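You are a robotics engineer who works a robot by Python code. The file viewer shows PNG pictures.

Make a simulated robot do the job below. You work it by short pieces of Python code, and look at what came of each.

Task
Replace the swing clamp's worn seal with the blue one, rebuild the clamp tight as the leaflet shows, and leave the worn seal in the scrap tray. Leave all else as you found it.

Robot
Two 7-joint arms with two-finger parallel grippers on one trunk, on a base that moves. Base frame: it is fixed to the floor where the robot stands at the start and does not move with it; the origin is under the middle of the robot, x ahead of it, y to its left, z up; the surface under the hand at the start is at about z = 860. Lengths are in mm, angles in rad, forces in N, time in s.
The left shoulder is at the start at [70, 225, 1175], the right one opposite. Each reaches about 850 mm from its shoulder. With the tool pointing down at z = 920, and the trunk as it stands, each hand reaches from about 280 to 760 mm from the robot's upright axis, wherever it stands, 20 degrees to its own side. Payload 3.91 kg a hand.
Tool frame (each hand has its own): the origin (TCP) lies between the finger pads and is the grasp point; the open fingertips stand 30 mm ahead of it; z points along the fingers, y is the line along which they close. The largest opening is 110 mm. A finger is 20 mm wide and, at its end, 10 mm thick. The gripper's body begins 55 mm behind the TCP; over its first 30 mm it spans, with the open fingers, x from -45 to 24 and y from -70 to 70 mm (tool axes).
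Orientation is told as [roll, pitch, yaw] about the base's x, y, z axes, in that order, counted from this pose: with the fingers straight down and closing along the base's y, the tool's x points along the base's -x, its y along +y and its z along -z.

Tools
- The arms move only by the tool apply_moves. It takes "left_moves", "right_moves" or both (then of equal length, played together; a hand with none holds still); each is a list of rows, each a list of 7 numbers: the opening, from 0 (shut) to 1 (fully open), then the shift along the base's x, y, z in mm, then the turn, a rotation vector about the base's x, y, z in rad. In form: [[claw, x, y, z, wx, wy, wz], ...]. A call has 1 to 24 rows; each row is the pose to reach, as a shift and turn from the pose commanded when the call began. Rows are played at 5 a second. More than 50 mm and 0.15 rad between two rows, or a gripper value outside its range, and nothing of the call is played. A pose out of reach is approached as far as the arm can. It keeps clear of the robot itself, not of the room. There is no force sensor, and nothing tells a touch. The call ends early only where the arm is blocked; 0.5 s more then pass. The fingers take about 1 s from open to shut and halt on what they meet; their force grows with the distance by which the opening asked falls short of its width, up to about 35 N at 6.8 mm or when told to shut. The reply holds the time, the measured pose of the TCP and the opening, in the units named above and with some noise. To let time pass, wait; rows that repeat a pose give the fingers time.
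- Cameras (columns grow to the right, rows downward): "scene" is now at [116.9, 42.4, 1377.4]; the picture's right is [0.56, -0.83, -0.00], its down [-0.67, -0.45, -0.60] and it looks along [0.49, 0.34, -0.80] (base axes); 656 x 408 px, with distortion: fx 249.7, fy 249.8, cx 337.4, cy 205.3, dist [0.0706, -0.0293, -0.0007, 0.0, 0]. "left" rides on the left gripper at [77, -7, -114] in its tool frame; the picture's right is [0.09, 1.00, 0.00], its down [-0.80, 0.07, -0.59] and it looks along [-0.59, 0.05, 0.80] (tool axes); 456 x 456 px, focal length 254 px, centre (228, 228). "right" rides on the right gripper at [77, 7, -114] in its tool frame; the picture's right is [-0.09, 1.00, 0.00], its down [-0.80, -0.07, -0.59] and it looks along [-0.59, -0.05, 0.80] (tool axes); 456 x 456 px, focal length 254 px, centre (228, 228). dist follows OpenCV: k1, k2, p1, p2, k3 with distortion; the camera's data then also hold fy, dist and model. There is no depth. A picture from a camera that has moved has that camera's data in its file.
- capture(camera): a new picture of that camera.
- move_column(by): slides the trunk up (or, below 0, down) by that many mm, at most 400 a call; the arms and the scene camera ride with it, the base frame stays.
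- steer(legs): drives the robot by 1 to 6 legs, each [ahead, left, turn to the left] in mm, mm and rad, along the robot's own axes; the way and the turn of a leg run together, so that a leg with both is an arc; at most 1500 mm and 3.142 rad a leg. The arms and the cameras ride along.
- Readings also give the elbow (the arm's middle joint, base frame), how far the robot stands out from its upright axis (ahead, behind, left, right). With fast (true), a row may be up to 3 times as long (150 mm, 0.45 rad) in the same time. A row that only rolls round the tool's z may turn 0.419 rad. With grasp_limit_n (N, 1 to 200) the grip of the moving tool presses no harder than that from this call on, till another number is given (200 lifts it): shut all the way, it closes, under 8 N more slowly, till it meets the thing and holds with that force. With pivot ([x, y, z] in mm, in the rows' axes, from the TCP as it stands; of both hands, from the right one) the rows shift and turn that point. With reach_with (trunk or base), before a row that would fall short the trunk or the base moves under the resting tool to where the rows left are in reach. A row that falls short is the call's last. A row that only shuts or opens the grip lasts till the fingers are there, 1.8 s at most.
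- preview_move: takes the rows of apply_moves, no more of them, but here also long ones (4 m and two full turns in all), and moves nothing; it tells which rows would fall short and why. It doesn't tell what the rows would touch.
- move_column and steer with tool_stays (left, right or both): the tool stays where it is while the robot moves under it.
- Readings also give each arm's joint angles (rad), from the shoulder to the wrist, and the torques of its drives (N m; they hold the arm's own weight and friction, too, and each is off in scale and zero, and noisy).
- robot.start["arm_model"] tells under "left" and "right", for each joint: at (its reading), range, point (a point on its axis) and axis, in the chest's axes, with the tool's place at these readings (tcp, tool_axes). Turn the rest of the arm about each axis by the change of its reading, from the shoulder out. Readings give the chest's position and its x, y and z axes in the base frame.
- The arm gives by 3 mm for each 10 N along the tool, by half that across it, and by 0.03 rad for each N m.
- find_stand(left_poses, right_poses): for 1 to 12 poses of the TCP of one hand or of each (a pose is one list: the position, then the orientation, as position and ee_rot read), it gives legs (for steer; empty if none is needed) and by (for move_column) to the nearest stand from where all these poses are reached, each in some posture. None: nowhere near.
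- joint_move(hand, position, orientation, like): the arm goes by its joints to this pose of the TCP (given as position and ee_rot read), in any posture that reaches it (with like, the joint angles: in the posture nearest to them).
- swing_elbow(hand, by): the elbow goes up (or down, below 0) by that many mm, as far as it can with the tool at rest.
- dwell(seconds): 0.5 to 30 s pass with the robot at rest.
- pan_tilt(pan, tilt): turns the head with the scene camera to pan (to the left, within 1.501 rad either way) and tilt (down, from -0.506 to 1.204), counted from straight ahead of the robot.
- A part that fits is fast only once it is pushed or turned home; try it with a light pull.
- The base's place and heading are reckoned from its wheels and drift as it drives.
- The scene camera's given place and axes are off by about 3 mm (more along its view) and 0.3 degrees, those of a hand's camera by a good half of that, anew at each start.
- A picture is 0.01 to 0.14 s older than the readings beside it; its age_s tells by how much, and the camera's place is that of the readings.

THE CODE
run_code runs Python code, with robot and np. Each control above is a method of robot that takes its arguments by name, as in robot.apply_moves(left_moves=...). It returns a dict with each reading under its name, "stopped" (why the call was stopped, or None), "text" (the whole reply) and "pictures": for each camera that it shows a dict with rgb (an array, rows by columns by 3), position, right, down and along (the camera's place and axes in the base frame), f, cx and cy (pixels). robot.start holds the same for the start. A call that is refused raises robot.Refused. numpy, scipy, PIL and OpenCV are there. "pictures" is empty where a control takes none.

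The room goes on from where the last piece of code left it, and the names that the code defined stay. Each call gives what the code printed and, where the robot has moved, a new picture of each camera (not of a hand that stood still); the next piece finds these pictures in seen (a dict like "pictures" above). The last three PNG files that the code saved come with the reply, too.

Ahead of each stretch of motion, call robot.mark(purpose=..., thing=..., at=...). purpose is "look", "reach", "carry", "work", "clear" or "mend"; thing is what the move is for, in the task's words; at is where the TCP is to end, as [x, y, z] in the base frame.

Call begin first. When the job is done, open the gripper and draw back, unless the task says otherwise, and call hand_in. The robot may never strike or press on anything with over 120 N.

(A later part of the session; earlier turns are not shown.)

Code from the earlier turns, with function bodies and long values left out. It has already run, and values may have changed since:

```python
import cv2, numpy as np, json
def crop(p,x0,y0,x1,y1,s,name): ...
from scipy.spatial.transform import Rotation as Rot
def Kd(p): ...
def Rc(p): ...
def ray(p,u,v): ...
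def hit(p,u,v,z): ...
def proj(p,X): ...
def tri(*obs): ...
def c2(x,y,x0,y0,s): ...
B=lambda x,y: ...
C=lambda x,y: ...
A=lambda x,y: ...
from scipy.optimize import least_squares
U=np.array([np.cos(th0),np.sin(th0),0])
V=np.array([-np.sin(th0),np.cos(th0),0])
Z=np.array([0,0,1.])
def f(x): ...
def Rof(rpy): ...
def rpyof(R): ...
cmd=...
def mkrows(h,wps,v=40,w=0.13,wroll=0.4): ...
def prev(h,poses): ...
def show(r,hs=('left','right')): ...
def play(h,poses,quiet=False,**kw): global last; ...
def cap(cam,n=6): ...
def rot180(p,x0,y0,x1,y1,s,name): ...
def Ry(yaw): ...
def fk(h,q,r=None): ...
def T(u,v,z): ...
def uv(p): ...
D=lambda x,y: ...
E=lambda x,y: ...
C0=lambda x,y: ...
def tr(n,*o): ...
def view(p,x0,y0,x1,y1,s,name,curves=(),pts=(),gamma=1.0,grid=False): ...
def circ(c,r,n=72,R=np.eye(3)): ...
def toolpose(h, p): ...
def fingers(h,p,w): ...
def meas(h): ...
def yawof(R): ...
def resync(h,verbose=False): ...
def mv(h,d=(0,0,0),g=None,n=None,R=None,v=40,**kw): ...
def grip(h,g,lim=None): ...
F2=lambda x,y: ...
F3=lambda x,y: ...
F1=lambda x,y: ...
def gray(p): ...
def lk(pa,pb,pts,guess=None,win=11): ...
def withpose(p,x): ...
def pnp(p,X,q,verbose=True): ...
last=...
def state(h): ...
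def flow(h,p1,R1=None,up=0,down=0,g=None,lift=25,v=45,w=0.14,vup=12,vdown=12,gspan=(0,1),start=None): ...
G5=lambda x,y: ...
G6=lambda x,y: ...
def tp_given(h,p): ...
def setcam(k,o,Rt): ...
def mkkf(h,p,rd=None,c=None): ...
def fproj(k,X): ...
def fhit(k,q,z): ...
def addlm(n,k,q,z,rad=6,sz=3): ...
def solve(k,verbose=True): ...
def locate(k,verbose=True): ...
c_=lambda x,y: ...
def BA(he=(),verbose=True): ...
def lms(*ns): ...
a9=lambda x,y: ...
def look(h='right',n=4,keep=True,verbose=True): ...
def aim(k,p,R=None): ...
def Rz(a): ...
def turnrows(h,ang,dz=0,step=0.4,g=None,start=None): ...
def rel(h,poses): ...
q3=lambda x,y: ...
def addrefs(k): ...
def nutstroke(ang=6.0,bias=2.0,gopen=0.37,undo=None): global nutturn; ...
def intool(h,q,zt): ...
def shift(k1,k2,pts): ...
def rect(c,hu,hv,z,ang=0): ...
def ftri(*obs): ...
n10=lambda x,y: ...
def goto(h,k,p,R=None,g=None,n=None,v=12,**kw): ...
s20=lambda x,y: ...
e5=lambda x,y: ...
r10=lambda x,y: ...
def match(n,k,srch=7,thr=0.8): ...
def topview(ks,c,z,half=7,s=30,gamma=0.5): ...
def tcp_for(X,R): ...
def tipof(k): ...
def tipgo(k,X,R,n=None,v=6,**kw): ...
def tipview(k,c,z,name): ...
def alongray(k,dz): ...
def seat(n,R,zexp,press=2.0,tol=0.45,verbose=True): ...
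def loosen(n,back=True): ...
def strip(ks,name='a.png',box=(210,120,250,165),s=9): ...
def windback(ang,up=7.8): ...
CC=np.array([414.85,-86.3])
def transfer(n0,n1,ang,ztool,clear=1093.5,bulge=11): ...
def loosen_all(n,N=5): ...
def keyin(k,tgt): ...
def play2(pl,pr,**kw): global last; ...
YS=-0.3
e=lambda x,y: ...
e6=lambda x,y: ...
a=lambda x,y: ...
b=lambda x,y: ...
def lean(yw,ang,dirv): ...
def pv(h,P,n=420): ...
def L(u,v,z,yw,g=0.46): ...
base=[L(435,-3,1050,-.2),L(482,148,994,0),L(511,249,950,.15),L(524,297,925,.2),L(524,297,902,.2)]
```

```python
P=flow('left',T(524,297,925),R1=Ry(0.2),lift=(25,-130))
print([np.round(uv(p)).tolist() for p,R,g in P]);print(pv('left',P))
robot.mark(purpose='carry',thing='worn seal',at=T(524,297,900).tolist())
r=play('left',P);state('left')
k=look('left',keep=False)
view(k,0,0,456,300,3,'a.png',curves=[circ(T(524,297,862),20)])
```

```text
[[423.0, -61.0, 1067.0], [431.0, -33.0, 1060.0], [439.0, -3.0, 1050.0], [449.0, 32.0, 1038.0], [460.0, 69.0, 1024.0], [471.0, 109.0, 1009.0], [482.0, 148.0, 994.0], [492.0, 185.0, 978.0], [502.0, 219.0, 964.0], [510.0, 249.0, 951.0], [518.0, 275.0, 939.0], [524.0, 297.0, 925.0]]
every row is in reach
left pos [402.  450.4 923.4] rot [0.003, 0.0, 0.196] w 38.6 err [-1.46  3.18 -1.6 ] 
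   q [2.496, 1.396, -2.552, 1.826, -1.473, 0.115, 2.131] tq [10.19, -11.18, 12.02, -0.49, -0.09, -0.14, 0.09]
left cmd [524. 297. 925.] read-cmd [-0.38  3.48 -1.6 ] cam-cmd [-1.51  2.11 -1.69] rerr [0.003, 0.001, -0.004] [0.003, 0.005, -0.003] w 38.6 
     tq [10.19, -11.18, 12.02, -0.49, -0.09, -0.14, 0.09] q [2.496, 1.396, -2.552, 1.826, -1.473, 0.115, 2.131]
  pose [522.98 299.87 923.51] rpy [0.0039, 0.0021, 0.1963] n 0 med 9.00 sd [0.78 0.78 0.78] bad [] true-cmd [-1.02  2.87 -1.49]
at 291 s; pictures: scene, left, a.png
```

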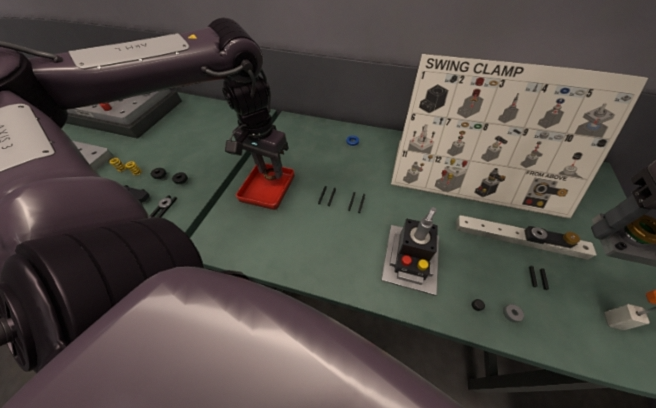

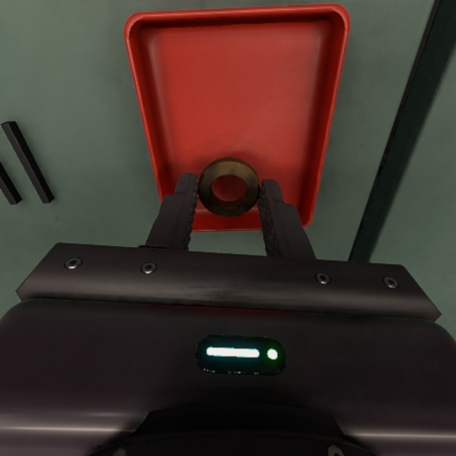

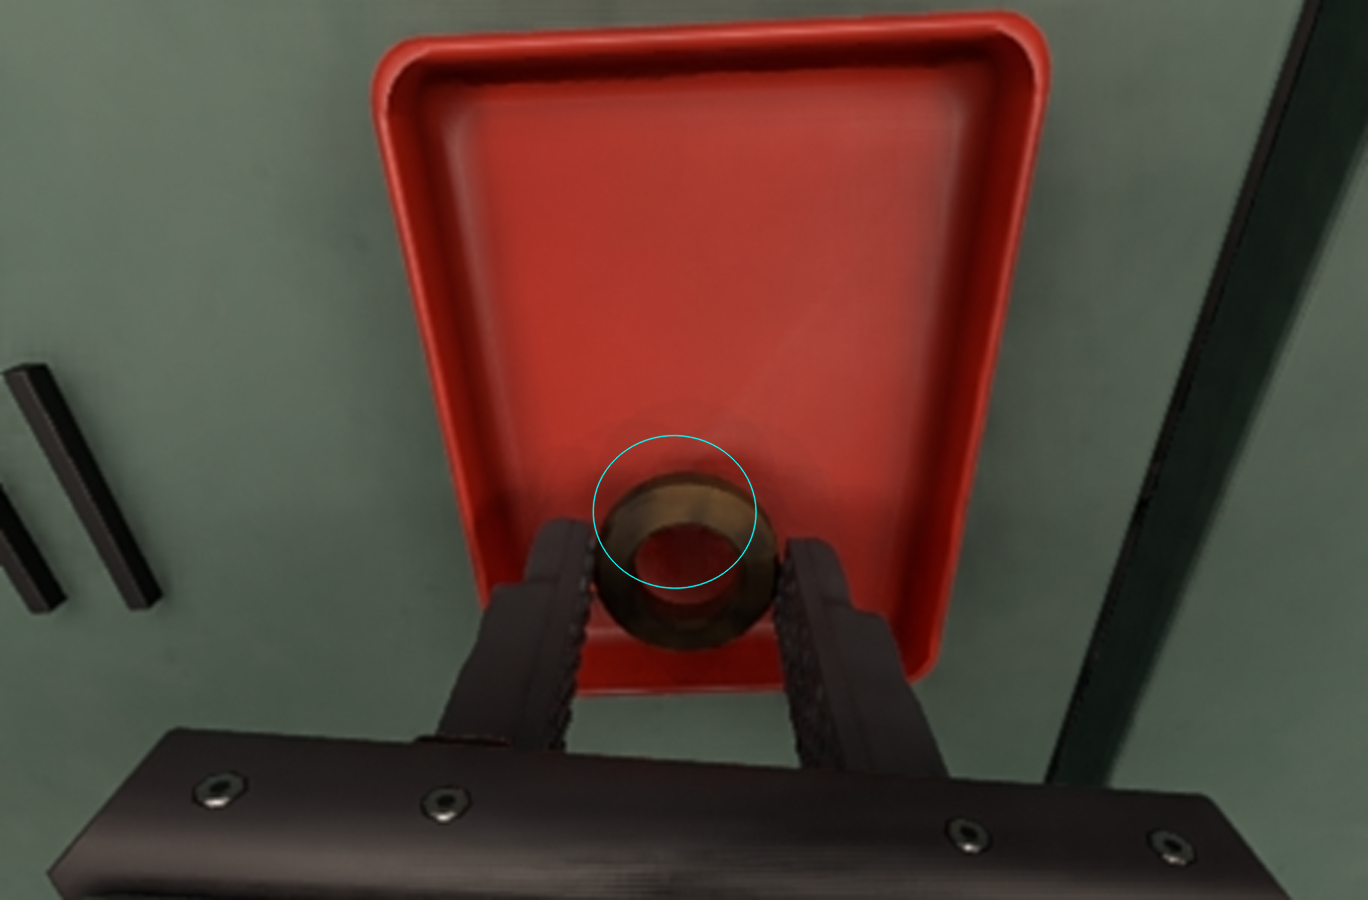

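```python
r=mv('left',(-2,0,-23),n=3);state('left')
robot.mark(purpose='clear',thing='worn seal',at=cmd['left']['p'].tolist())
r=grip('left',0.48);state('left')
k=look('left',keep=False)
view(k,100,80,356,300,4,'a.png')
ps=cap('scene',6)
view(ps,380,40,656,320,4,'b.png')
print(uv(hit(ps,[352.2,140.3],866)) if 'hit' in globals() else '')
```

```text
left cmd [522. 297. 902.] read-cmd [-0.41  0.89 -0.1 ] cam-cmd [-2.22 -0.34  0.55] rerr [0.003, 0.001, -0.002] [0.002, 0.001, -0.002] w 38.6 
     tq [9.33, -10.46, 11.77, 0.12, -0.01, -0.07, -0.05] q [2.445, 1.407, -2.545, 1.838, -1.431, 0.089, 2.142]
left cmd [522. 297. 902.] read-cmd [-0.91 -0.95  0.7 ] cam-cmd [-0.6  -0.73 -0.72] rerr [0.003, 0.003, -0.004] [0.002, 0.003, -0.002] w 52.7 
     tq [9.71, -9.74, 11.45, 0.2, -0.08, -0.1, -0.04] q [2.442, 1.401, -2.545, 1.833, -1.429, 0.093, 2.14]
  pose [521.24 296.16 901.99] rpy [0.0026, 0.0025, 0.1971] n 0 med 9.00 sd [0.78 0.78 0.78] bad [] true-cmd [-0.76 -0.84 -0.01]
Traceback (most recent call last):
  File "code95", line 8, in <module>
    print(uv(hit(ps,[352.2,140.3],866)) if 'hit' in globals() else '')
             ~~~^^^^^^^^^^^^^^^^^^^^^^
TypeError: hit() missing 1 required positional argument: 'z'
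at 294 s; pictures: scene, left, a.png, b.png
```

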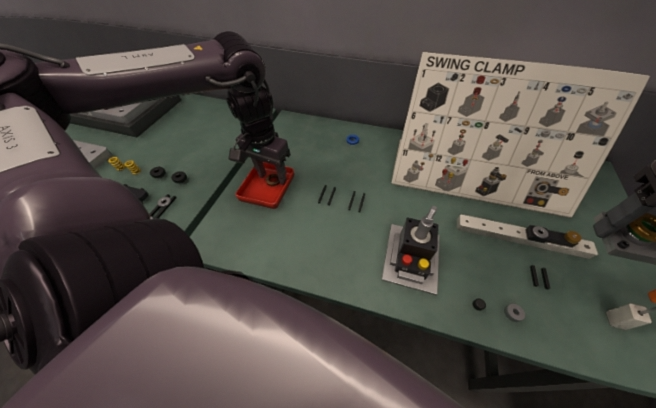

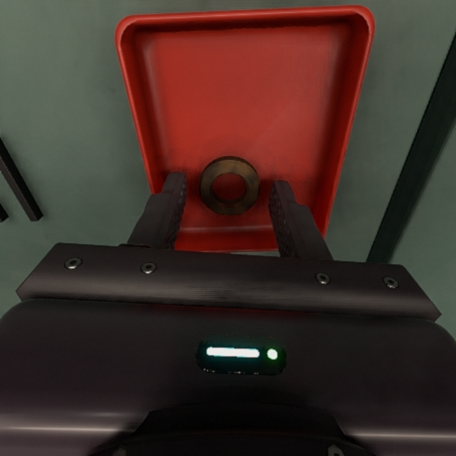

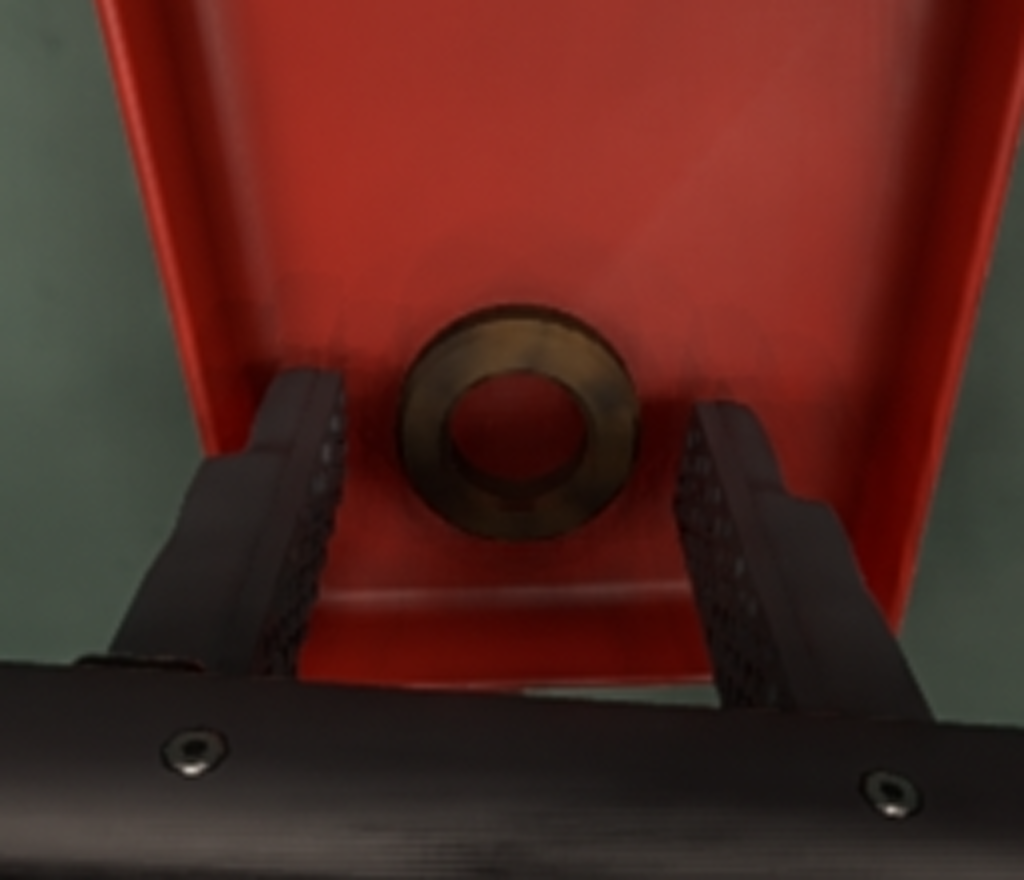

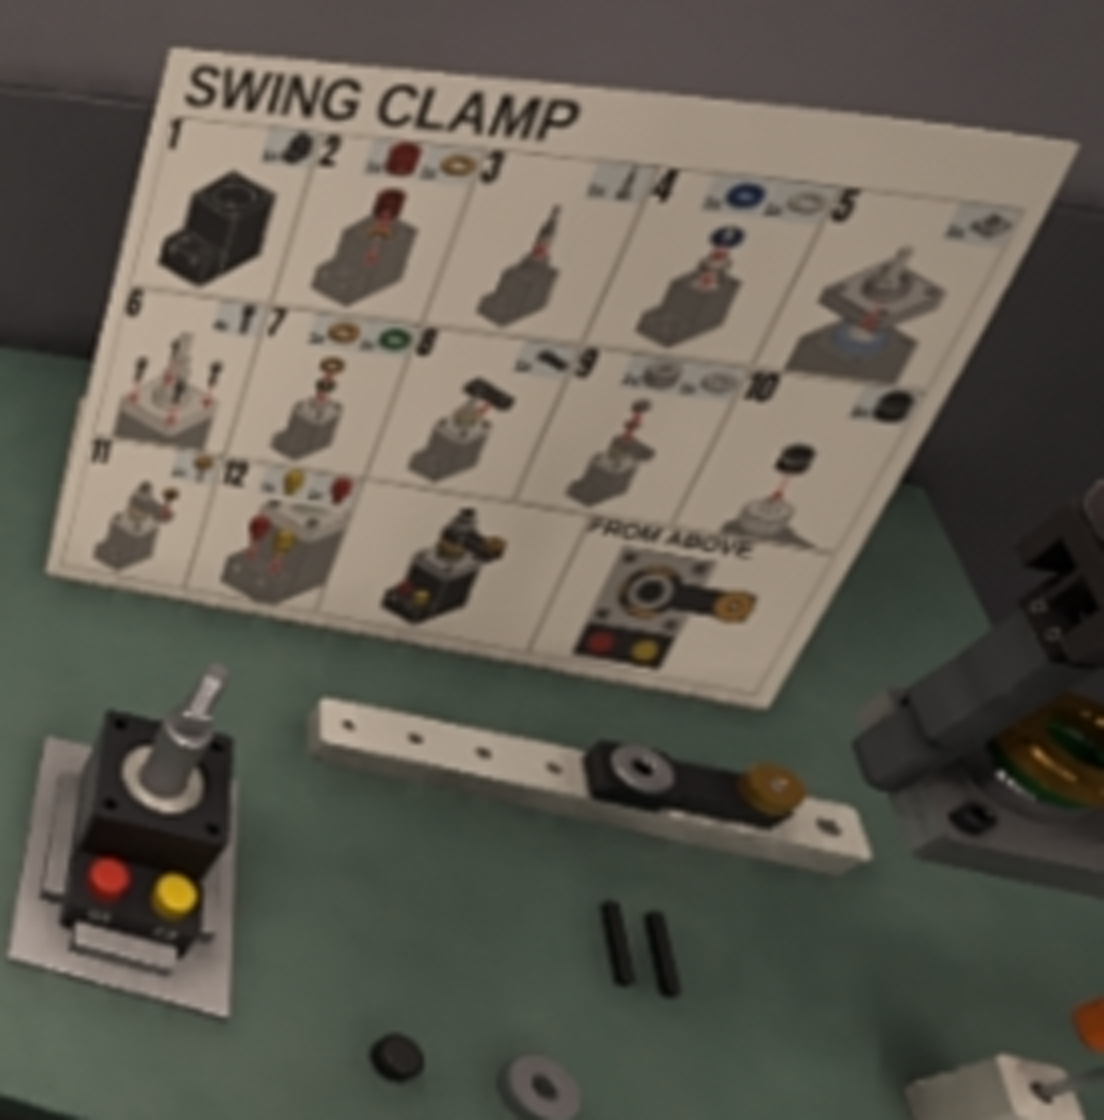

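```python
view(ps,290,80,420,180,8,'a.png',gamma=0.7)
im=ps['rgb'].astype(float)
b=(im[...,2]-im[...,0]*0.5-im[...,1]*0.5)[125:155,335:370]
m=b>25
ys,xs=np.nonzero(m);print(xs.min()+335,xs.max()+335,ys.min()+125,ys.max()+125,xs.mean()+335,ys.mean()+125)
c=(xs.mean()+335,ys.mean()+125)
print(uv(hit(ps,c[0],c[1],864)))
for q in[(300,114),(350,121),(400,127)]:
    col=im[q[1]-12:q[1]+12,q[0],1];j=np.argmax(np.diff(col))+q[1]-12+0.5
    print(q,j,uv(hit(ps,q[0],j,860)))
```

```text
346 358 135 143 352.4130434782609 138.9673913043478
[752.85 131.03 864.  ]
(300, 114) 112.5 [846.33 341.82 860.  ]
(350, 121) 121.5 [843.75 161.29 860.  ]
(400, 127) 129.5 [844.21  -6.57 860.  ]
at 294 s; pictures: a.png
```

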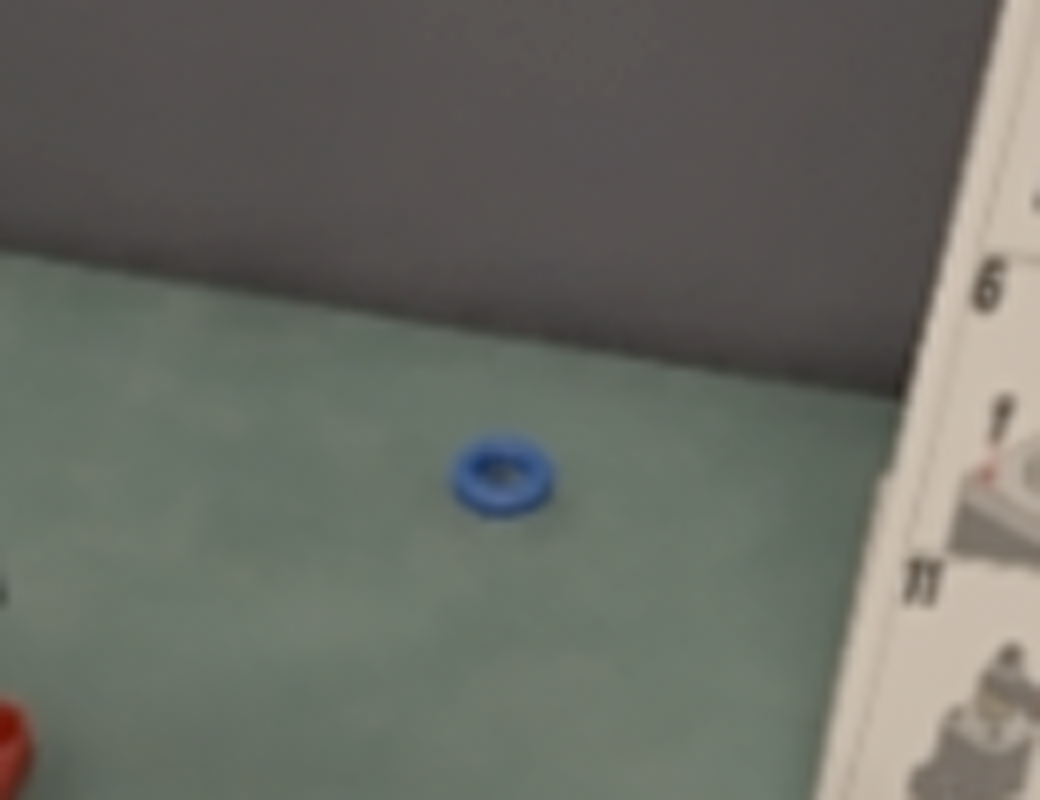

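```python
from scipy.interpolate import CubicSpline
def spline(h,pts,yaws=None,g=None,n=None,v=45,gat=0.3,R1=None,ease=0.24,start=None):
    c=start or cmd[h];X=np.array([c['p']]+[T(*q) for q in pts])
    s=np.r_[0,np.cumsum(np.linalg.norm(np.diff(X,axis=0),axis=1))]
    from scipy.interpolate import PchipInterpolator
    cs=PchipInterpolator(s,np.array([uv(x) if False else [x@U,x@V,x[2]] for x in X]))
    n=n or int(np.ceil((1+ease)*s[-1]/v))
    R1=c['R'] if R1 is None else R1
    rv=R1 if np.ndim(R1)==1 else Rot.from_matrix(R1@c['R'].T).as_rotvec();out=[]
    for i in range(1,n+1):
        t=i/n;e=t-ease*np.sin(2*np.pi*t)/(2*np.pi)
        out.append((T(*cs(e*s[-1])),Rot.from_rotvec(rv*e).as_matrix()@c['R'],c['g'] if (g is None or t<=gat) else g))
    return out
up=[L(523,297,913,.2,.48),L(524,296,925,.2,.48)]
st=dict(p=up[-1][0],R=up[-1][1],g=.48)
P=up+spline('left',[(533,284,935),(570,258,942),(660,195,940),(735,142,922),(749,131,912)],R1=Ry(0.05),g=0.52,start=st)
print([np.round(uv(p)).tolist() for p,R,g in P])
print(pv('left',P+[L(751,131,894,.05),L(756,131,892,.05)]))
```

```text
[[523.0, 297.0, 913.0], [524.0, 296.0, 925.0], [540.0, 278.0, 937.0], [568.0, 260.0, 942.0], [600.0, 237.0, 942.0], [636.0, 212.0, 941.0], [671.0, 187.0, 939.0], [704.0, 165.0, 933.0], [729.0, 146.0, 924.0], [749.0, 131.0, 912.0]]
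left hand would fall short: row 11, 12 (row 11: joint 3 at its end (1 is at the shoulder); short by 18.0 mm and 0.0 rad; another posture of the arm reaches the last pose; with reach_with the robot looks for a place from which the rows are in reach)
at 294 s; pictures: scene
```

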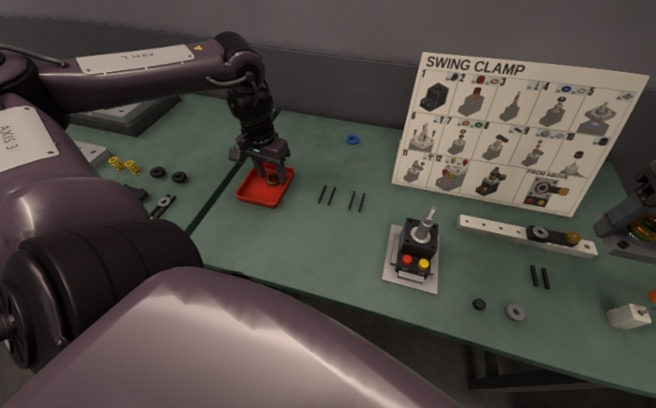

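```python
am=robot.start['arm_model']['left']
print(am)
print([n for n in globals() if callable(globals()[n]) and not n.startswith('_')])
print(last['left_joint angles'],last.get('left_elbow'), [k for k in last])
```

```text
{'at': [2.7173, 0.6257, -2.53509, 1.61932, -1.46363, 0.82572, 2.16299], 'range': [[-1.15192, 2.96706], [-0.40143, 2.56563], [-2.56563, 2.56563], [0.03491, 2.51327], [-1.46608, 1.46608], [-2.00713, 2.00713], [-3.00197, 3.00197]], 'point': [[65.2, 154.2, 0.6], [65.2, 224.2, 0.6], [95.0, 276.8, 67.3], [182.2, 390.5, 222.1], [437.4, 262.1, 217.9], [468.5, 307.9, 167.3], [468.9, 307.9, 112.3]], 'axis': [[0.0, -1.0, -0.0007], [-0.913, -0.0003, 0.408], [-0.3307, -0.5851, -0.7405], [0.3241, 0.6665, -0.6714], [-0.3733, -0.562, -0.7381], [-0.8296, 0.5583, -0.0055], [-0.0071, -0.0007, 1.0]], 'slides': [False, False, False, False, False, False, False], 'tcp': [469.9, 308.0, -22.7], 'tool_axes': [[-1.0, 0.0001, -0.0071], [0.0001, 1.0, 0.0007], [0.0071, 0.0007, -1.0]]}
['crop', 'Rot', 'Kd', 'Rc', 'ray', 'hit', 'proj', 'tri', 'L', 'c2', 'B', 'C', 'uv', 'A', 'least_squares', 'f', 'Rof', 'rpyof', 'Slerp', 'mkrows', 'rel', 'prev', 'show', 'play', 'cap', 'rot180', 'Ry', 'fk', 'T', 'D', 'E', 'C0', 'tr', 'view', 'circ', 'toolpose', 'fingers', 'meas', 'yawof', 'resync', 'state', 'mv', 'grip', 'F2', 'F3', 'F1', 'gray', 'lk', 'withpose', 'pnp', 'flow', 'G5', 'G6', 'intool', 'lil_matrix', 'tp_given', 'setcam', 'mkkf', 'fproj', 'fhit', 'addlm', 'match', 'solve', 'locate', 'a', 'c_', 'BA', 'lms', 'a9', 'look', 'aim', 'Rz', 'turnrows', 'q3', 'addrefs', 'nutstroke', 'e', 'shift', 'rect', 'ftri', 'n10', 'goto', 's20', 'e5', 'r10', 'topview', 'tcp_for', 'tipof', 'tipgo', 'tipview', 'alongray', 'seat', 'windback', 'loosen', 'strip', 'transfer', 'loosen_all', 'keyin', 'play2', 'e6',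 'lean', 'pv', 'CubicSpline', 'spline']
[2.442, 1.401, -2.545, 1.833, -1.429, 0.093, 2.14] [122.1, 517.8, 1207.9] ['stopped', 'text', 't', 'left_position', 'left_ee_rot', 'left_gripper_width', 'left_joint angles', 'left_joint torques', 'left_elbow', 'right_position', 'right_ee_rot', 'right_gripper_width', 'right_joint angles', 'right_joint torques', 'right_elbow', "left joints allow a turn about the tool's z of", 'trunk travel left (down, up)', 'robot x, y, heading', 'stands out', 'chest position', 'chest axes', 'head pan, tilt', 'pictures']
at 294 s; pictures: none, as the robot has not moved
```

```python
def armfk(h,q,chest=None):
    am=robot.start['arm_model'][h];M=np.eye(3);t=np.zeros(3);pts=[]
    for j in range(7):
        Rj=Rot.from_rotvec(np.array(am['axis'][j])/np.linalg.norm(am['axis'][j])*(q[j]-am['at'][j])).as_matrix();pj=np.array(am['point'][j])
        pts.append(M@pj+t)
        t=M@(pj-Rj@pj)+t;M=M@Rj
    Cp=np.array(last['chest position']) if chest is None else chest;Ca=np.array(last['chest axes']).T
    return Ca@(M@np.array(am['tcp'])+t)+Cp,Ca@M@np.array(am['tool_axes']).T,[Ca@p+Cp for p in pts]
q=np.array(last['left_joint angles']);p,R,pts=armfk('left',q);print(p,last['left_position'],pts[3])
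def family(h,p,R,q0,j,vals):
    q=np.array(q0,float)
    for v_ in vals:
        def res(x):
            qq=np.insert(x,j,v_);pp,RR,_=armfk(h,qq);return np.r_[pp-p,200*Rot.from_matrix(RR@R.T).as_rotvec()]
        s=least_squares(res,np.delete(q,j));q=np.insert(s.x,j,v_)
        print(np.round(q,2).tolist(),round(np.linalg.norm(s.fun),1),np.round(armfk(h,q)[2][3]).tolist())
family('left',T(751,131,894),Ry(0.05),q,2,np.arange(-2.56,-0.5,0.2))
print();family('left',T(522,297,902),Ry(0.2),q,2,np.arange(-2.56,-0.5,0.2))
```

```text
[397.23 445.26 903.91] [401.0, 445.4, 902.7] [ 122.28  518.5  1206.11]
[1.64, 0.23, -2.56, 0.35, -1.17, 0.92, 1.91] 5.3 [365.0, 283.0, 1174.0]
[1.63, 0.25, -2.36, 0.31, -1.29, 0.74, 1.78] 10.3 [364.0, 286.0, 1171.0]
[1.6, 0.27, -2.16, 0.27, -1.37, 0.56, 1.68] 13.7 [364.0, 289.0, 1168.0]
[1.58, 0.28, -1.96, 0.22, -1.43, 0.37, 1.6] 16.1 [363.0, 290.0, 1166.0]
[1.57, 0.29, -1.76, 0.18, -1.46, 0.18, 1.53] 17.6 [363.0, 291.0, 1164.0]
[1.55, 0.29, -1.56, 0.13, -1.48, -0.01, 1.46] 18.4 [363.0, 291.0, 1164.0]
[1.54, 0.29, -1.36, 0.08, -1.48, -0.2, 1.39] 18.7 [363.0, 291.0, 1165.0]
[1.54, 0.28, -1.16, 0.03, -1.46, -0.4, 1.32] 18.3 [363.0, 291.0, 1167.0]
[1.54, 0.28, -0.96, -0.04, -1.42, -0.59, 1.23] 17.1 [363.0, 291.0, 1172.0]
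[1.55, 0.27, -0.76, -0.12, -1.34, -0.79, 1.1] 14.7 [363.0, 291.0, 1179.0]
[1.58, 0.26, -0.56, -0.21, -1.19, -0.97, 0.93] 10.2 [362.0, 292.0, 1189.0]

[2.43, 1.38, -2.56, 1.81, -1.4, 0.11, 2.14] 0.0 [127.0, 517.0, 1211.0]
[2.27, 1.41, -2.36, 1.8, -1.45, 0.08, 2.13] 0.0 [126.0, 519.0, 1198.0]
[2.1, 1.43, -2.16, 1.8, -1.49, 0.05, 2.12] 0.0 [126.0, 519.0, 1189.0]
[1.92, 1.44, -1.96, 1.79, -1.52, 0.03, 2.11] 0.0 [126.0, 520.0, 1182.0]
[1.74, 1.45, -1.76, 1.79, -1.54, 0.01, 2.11] 0.0 [125.0, 520.0, 1175.0]
[1.55, 1.45, -1.56, 1.78, -1.56, -0.0, 2.1] 0.0 [125.0, 520.0, 1169.0]
[1.37, 1.45, -1.36, 1.78, -1.59, -0.02, 2.1] 0.0 [126.0, 520.0, 1162.0]
[1.19, 1.44, -1.16, 1.77, -1.61, -0.04, 2.09] 0.0 [126.0, 520.0, 1156.0]
[1.01, 1.43, -0.96, 1.76, -1.64, -0.06, 2.09] 0.0 [126.0, 519.0, 1148.0]
[0.84, 1.4, -0.76, 1.76, -1.68, -0.09, 2.08] 0.0 [127.0, 518.0, 1138.0]
[0.68, 1.36, -0.56, 1.74, -1.73, -0.13, 2.08] 0.0 [128.0, 516.0, 1124.0]
at 294 s; pictures: none, as the robot has not moved
```

```python
def RL(yaw,a): return Ry(yaw)@Rot.from_rotvec([0,-a,0]).as_matrix()
print(RL(0,0.1)[:,2])
for a_ in(0.06,0.09,0.12):
    Rl=RL(0.1,a_)
    off=-Rl[:,2]*32+np.array([0,0,-32.])*(-1)*0
    tg=T(751,131,863)-Rl[:,2]*32
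    P=up+spline('left',[(533,284,935),(570,258,942),(660,195,940),(732,142,924),tuple(uv(tg)+[0,0,18])],R1=Rl,g=0.52,start=st)
    Q=[(tg,Rl,.52),(tg+T(4,0,0),Rl,.52),(tg+T(8,0,0),Rl,.52),(tg+T(12,0,0),Rl,.52),(tg+T(16,0,0),Rl,.52)]
    print(a_,uv(tg),pv('left',P+Q),len(P))
    Q=[(tg,Rl,.52),(tg+Z*20,Rl,.52),(T(650,110,980),RL(0,a_),.5),(T(520,30,1060),RL(-.2,a_),.5),(T(412,-86,1070),RL(-.3,a_),.5),(T(412,-86,1020),RL(-.3,a_),.5),(T(412,-86,969),RL(-.3,a_),.5)]
    print('   ',pv('left',P+Q))
```

```text
[ 0.1  0.  -1. ]
0.06 [749.13 131.42 894.94] every row is in reach 10
    every row is in reach
0.09 [748.19 131.63 894.87] every row is in reach 10
    every row is in reach
0.12 [747.26 131.84 894.77] every row is in reach 10
    every row is in reach
at 294 s; pictures: scene
```

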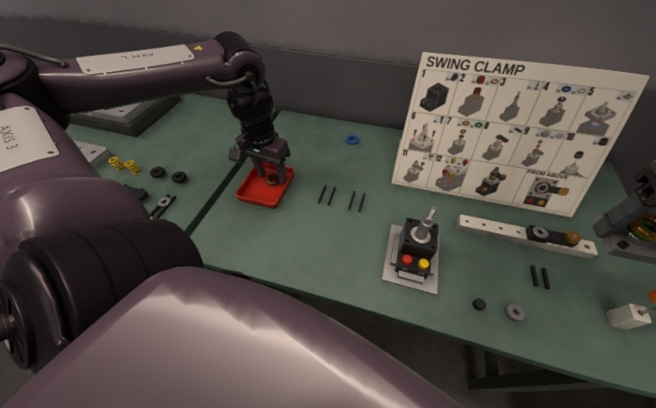

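```python
AL=0.07;Rl=RL(0.1,AL);tg=T(751,131,863)-Rl[:,2]*32
P=up+spline('left',[(533,284,935),(570,258,942),(660,195,940),(732,142,924),tuple(uv(tg)+[0,0,18])],R1=Rl,g=0.53,start=st)
print(pv('left',P))
robot.mark(purpose='reach',thing='blue seal',at=tg.tolist())
r=play('left',P);state('left')
KB0=look('left',keep=False,n=6)
view(KB0,128,90,328,260,5,'a.png',curves=[circ(T(751,131,868),20)])
```

```text
every row is in reach
left pos [669.5 361.5 912.9] rot [-0.002, -0.068, 0.101] w 58.6 err [ 0.47  0.37 -0.02] 
   q [1.782, 0.387, -2.365, 0.641, -1.183, 0.654, 2.005] tq [20.77, -1.77, 4.09, -4.41, 0.21, 0.03, 0.06]
left cmd [748.82 131.49 912.92] read-cmd [ 0.56  0.2  -0.02] cam-cmd [ 0.24 -0.22 -0.58] rerr [-0.002, 0.002, 0.001] [0.0, 0.003, 0.003] w 58.6 
     tq [20.77, -1.77, 4.09, -4.41, 0.21, 0.03, 0.06] q [1.782, 0.387, -2.365, 0.641, -1.183, 0.654, 2.005]
  pose [749.22 131.48 912.62] rpy [-0.0008, -0.0677, 0.1019] n 0 med 9.00 sd [0.78 0.78 0.78] bad [] true-cmd [ 0.4  -0.01 -0.3 ]
at 297 s; pictures: scene, left, a.png
```

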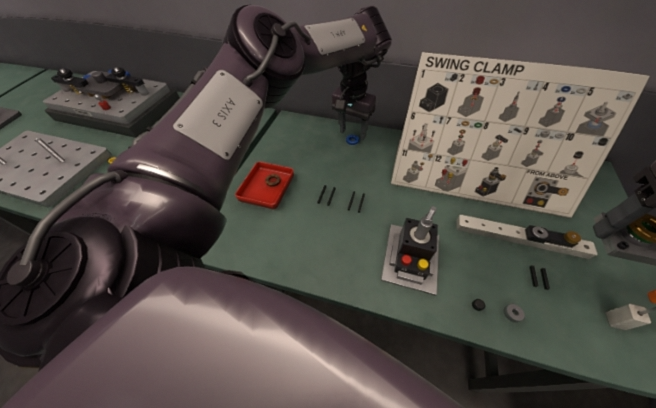

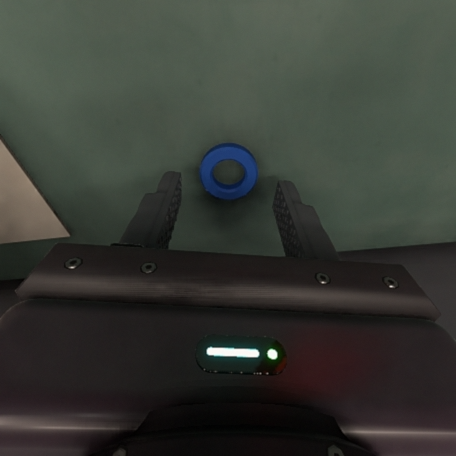

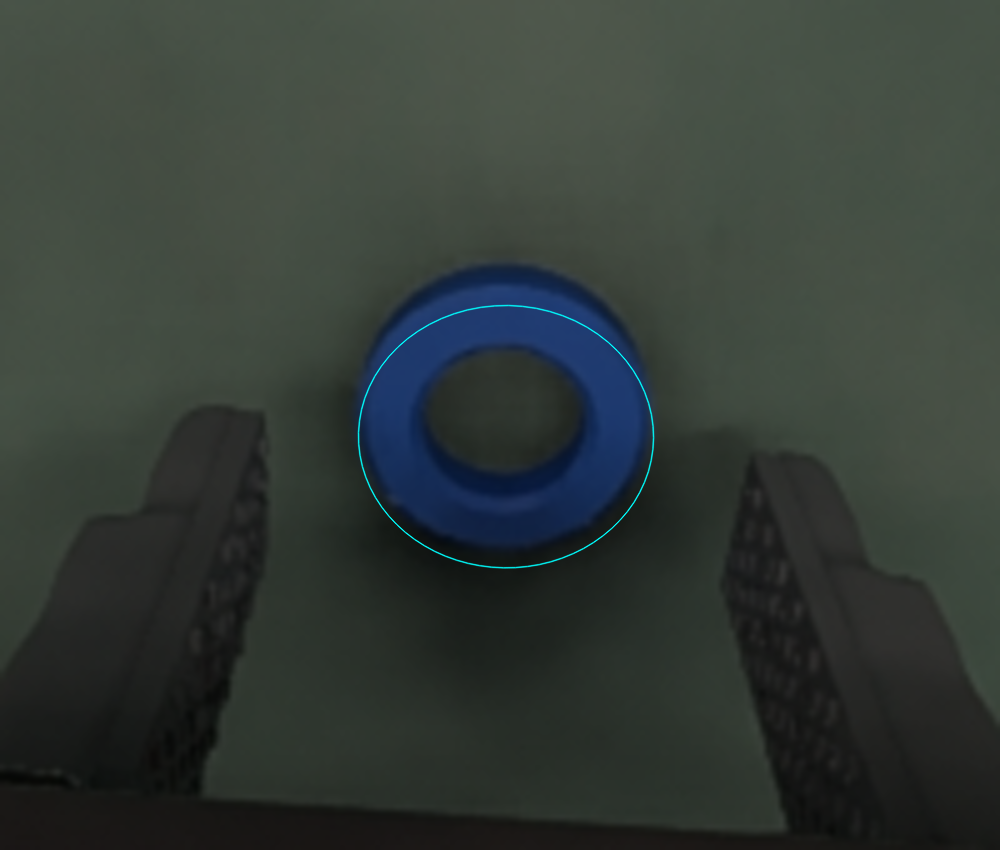

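```python
from scipy.ndimage import map_coordinates
from scipy.spatial import ConvexHull
def blue_edges(k,c0,rin=(6,20),rout=(20,40),nang=72):
    im=k['rgb'].astype(np.float32);b=(im[...,2]-im[...,1])/(im[...,2]+im[...,1]+6)
    bl=im[...,2]-im[...,1]*0.87
    O=[];I=[]
    for a in np.linspace(0,2*np.pi,nang,endpoint=False):
        d=np.array([np.cos(a),np.sin(a)])
        for (r0,r1),out,sg in((rin,I,1),(rout,O,-1)):
            rr=np.arange(r0,r1,0.1);pts=np.array(c0)+rr[:,None]*d
            v_=map_coordinates(bl,[pts[:,1],pts[:,0]],order=1)
            th_=10
            idx=np.nonzero(v_>th_)[0]
            if len(idx)==0: continue
            j=idx[0] if sg>0 else idx[-1]
            # half level of the local plateau
            pl=v_[j+15] if (sg>0 and j+15<len(v_)) else (v_[j-15] if sg<0 and j>=15 else None)
            if pl is None: continue
            idx=np.nonzero(v_>max(pl/2,5))[0];j=idx[0] if sg>0 else idx[-1]
            out.append(pts[j])
    return np.array(O),np.array(I)
def polyd(P,q):
    return np.array([cv2.pointPolygonTest(P.astype(np.float32),(float(a),float(b)),True) for a,b in q])
def ringres(k,c,R,ro,ri,hh,O,I):
    top=circ(c,ro,120,R);bot=circ(c-R[:,2]*hh,ro,120,R)
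    q=np.r_[proj(k,top),proj(k,bot)];H=q[ConvexHull(q).vertices]
    ti=proj(k,circ(c,ri,120,R));bi=proj(k,circ(c-R[:,2]*hh,ri,120,R))
    return np.r_[polyd(H,O),np.minimum(polyd(ti,I),polyd(bi,I)) if len(I) else []]
O,I=blue_edges(KB0,(228.5,171))
def f_(x): return ringres(KB0,T(x[0],x[1],x[2]),np.eye(3),20,x[3],x[4],O,I)
s=least_squares(f_,[748,131,868,11,7],diff_step=None,x_scale=1,method='trf',jac='3-point',loss='soft_l1',f_scale=0.3) if False else None
def lsq(f,x0,eps=0.05,it=30):
    x=np.array(x0,float)
    for _ in range(it):
        r=f(x);J=np.array([(f(x+eps*e)-f(x-eps*e))/(2*eps) for e in np.eye(len(x))]).T
        w=1/np.sqrt(1+(r/0.4)**2);dx=np.linalg.lstsq(J*w[:,None],-r*w,rcond=None)[0];x+=np.clip(dx,-3,3)
        if np.abs(dx).max()<1e-3:break
    return x,np.median(np.abs(f(x)))
x,e_=lsq(f_,[748,131,868,11,7]);print(x,e_,len(O),len(I))
c=T(*x[:3]);view(KB0,178,120,278,220,9,'a.png',curves=[circ(c,20),circ(c-Z*x[4],20),circ(c,x[3]),circ(c-Z*x[4],x[3])],gamma=0.6)
print('in tool',KB0['Rt'].T@(c-KB0['o']))
```

```text
[748.62 130.97 866.87  10.86   6.84] 0.11969840340615642 72 72
in tool [ 3.56 -0.59 45.61]
at 297 s; pictures: a.png
```

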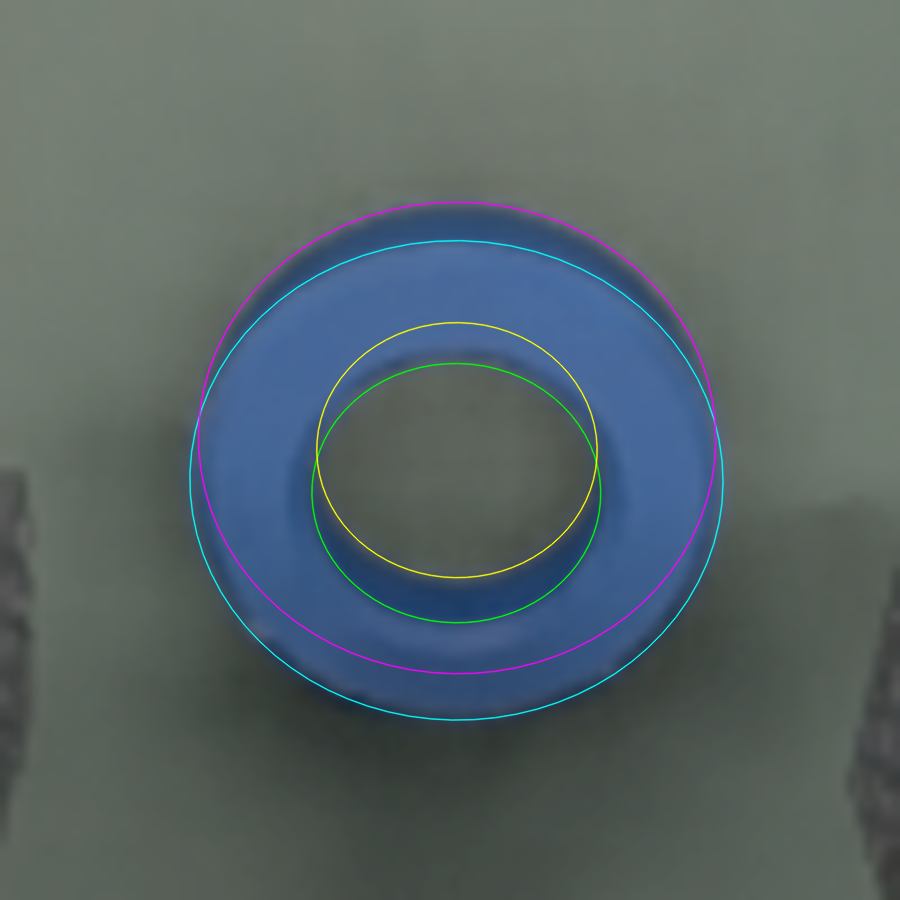

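```python
tg=T(748.6,131.0,863.2)-Rl[:,2]*31.5
r=goto('left',KB0,tg,v=8);state('left')
KB1=look('left',keep=False,n=6)
O,I=blue_edges(KB1,(229,187))
def f_(x): return ringres(KB1,T(x[0],x[1],x[2]),np.eye(3),20,x[3],x[4],O,I)
x,e_=lsq(f_,[748,131,868,11,7]);print(x,e_);c=T(*x[:3]);print('in tool',KB1['Rt'].T@(c-KB1['o']))
view(KB1,148,120,308,260,6,'a.png',gamma=0.6)
```

```text
left cmd [746.05 131.5  894.92] read-cmd [-0.21  0.64  0.08] cam-cmd [ 0.45  0.86 -0.29] rerr [-0.002, 0.004, -0.001] [-0.001, 0.003, 0.001] w 58.6 
     tq [21.01, -1.6, 5.29, -4.16, 0.12, -0.1, -0.05] q [1.756, 0.41, -2.334, 0.668, -1.161, 0.609, 2.023]
  pose [746.17 132.24 894.82] rpy [-0.0013, -0.0666, 0.1] n 0 med 9.00 sd [0.78 0.78 0.78] bad [] true-cmd [ 0.12  0.75 -0.11]
[748.69 131.57 867.44  10.83   6.55] 0.13429115016498525
in tool [-0.77 -0.06 27.48]
at 298 s; pictures: scene, left, a.png
```

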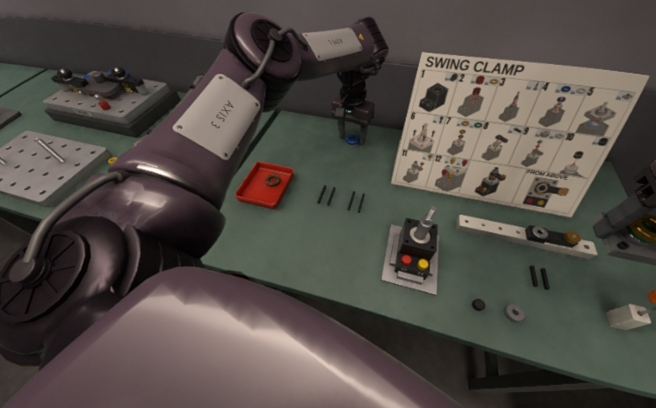

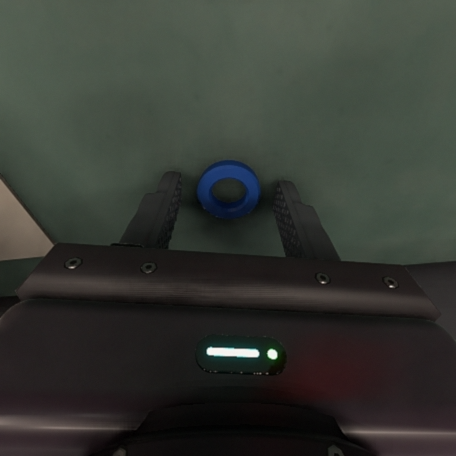

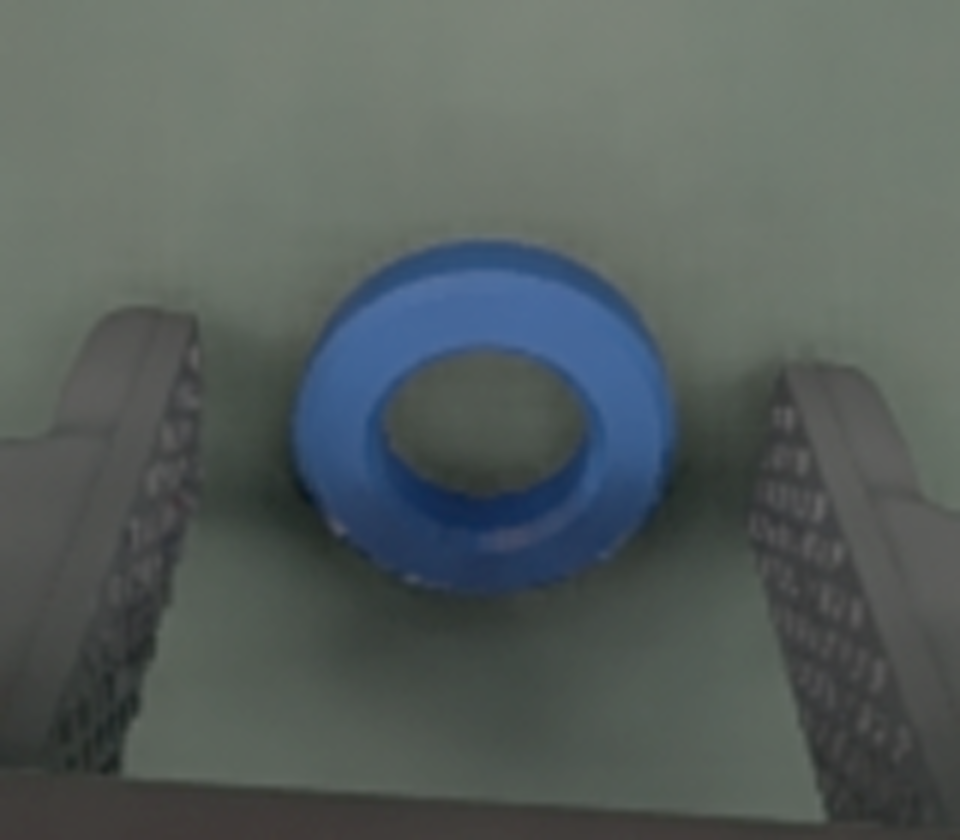

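```python
r=grip('left',0.0,15);state('left')
KB2=look('left',keep=False,n=6)
def fitseal(k,c0=(229,188),free=False,x0=None):
    O,I=blue_edges(k,c0)
    def f_(x): return ringres(k,T(x[0],x[1],x[2]),np.eye(3),20,x[3],x[4],O,I)
    p0=uv(k['o']+k['Rt'][:,2]*27.5) if x0 is None else x0
    x,e_=lsq(f_,[*p0,11,7]);c=T(*x[:3]);print('seal',x,round(e_,2),'in tool',k['Rt'].T@(c-k['o']));return x
fitseal(KB2)
view(KB2,148,120,308,260,6,'a.png',gamma=0.6)
```

```text
left cmd [746.05 131.5  894.92] read-cmd [-0.4   0.7   0.08] cam-cmd [ 0.27  0.87 -0.42] rerr [0.001, 0.005, -0.001] [0.002, 0.005, -0.002] w 38.0 
     tq [20.97, -1.9, 4.99, -3.85, 0.06, -0.1, -0.03] q [1.754, 0.407, -2.335, 0.665, -1.164, 0.611, 2.018]
  pose [745.99 132.28 894.75] rpy [0.0022, -0.0653, 0.0985] n 0 med 9.00 sd [0.78 0.78 0.78] bad [] true-cmd [-0.06  0.79 -0.17]
seal [748.6  131.45 867.01  10.82   6.61] 0.16 in tool [-0.92 -0.3  27.86]
at 300 s; pictures: scene, left, a.png
```

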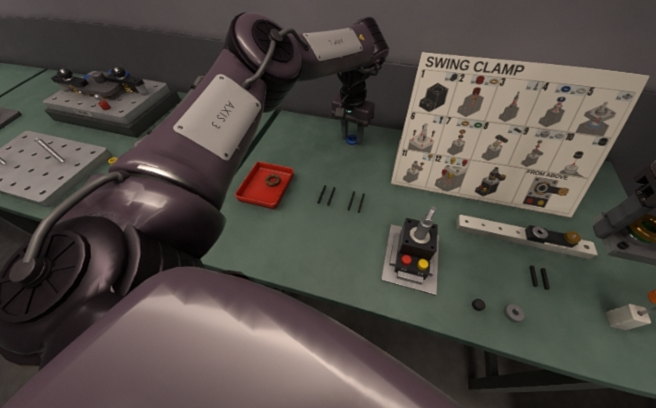

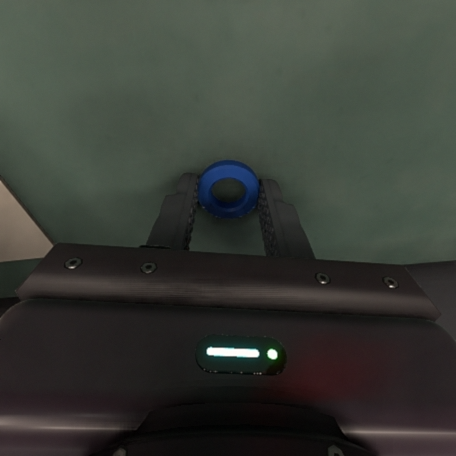

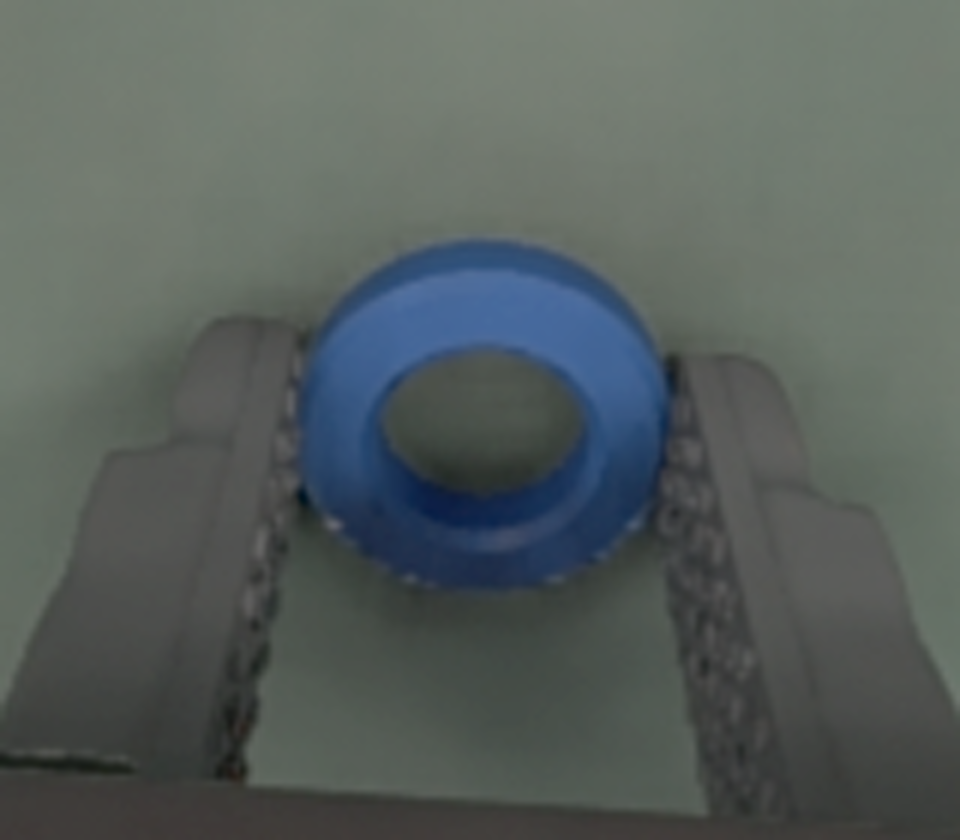

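```python
Rl2=RL(YS,AL)
c0=cmd['left'];upb=[(c0['p']+T(-1,0,8),c0['R'],0.0),(c0['p']+T(-8,0,20),c0['R'],0.0)]
st=dict(p=upb[-1][0],R=upb[-1][1],g=0.0)
P=upb+spline('left',[(700,125,950),(600,90,1025),(500,10,1068),(440,-58,1069),(414.6,-85.8,1064)],R1=Rl2,start=st)
print([np.round(uv(p)).tolist() for p,R,g in P]);t_=pv('left',P);print(t_)
if 'every row' in t_:
    robot.mark(purpose='carry',thing='blue seal',at=T(412.5,-84.6,970).tolist())
    r=play('left',P);state('left')
    KB3=look('left',n=6);x=fitseal(KB3)
    view(KB3,148,90,308,260,6,'a.png',gamma=0.6,curves=[circ(T(*CC,1022.7),5),circ(T(*CC,931),20)])
```

```text
[[745.0, 131.0, 903.0], [738.0, 131.0, 915.0], [719.0, 129.0, 933.0], [698.0, 125.0, 952.0], [674.0, 119.0, 972.0], [647.0, 110.0, 994.0], [617.0, 98.0, 1015.0], [585.0, 82.0, 1033.0], [553.0, 58.0, 1051.0], [522.0, 31.0, 1064.0], [495.0, 5.0, 1068.0], [471.0, -21.0, 1069.0], [451.0, -45.0, 1069.0], [432.0, -67.0, 1068.0], [415.0, -86.0, 1064.0]]
every row is in reach
left pos [ 417.8   48.9 1064.2] rot [-0.003, -0.067, -0.298] w 38.0 err [-2.69 -0.55  0.2 ] 
   q [2.36, 0.394, -1.925, 1.95, -1.241, 0.593, 2.815] tq [12.45, 1.56, 8.71, -3.38, -0.06, -0.15, -0.03]
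left cmd [ 414.6  -85.8 1064. ] read-cmd [-2.72  0.32  0.2 ] cam-cmd [-2.67  0.27  0.37] rerr [-0.002, 0.004, 0.002] [0.0, 0.005, 0.0] w 38.0 
     tq [12.45, 1.56, 8.71, -3.38, -0.06, -0.15, -0.03] q [2.36, 0.394, -1.925, 1.95, -1.241, 0.593, 2.815]
  pose [ 412.82  -85.61 1065.9 ] rpy [0.0001, -0.0653, -0.2962] n 17 med 0.28 sd [0.24 0.2  0.23] bad ['h1', 'oBL'] true-cmd [-1.78  0.19  1.9 ]
seal [ 416.93  -88.96 1034.95   11.89    6.89] 0.41 in tool [-3.26 -0.36 31.23]
at 304 s; pictures: scene, left, a.png
```

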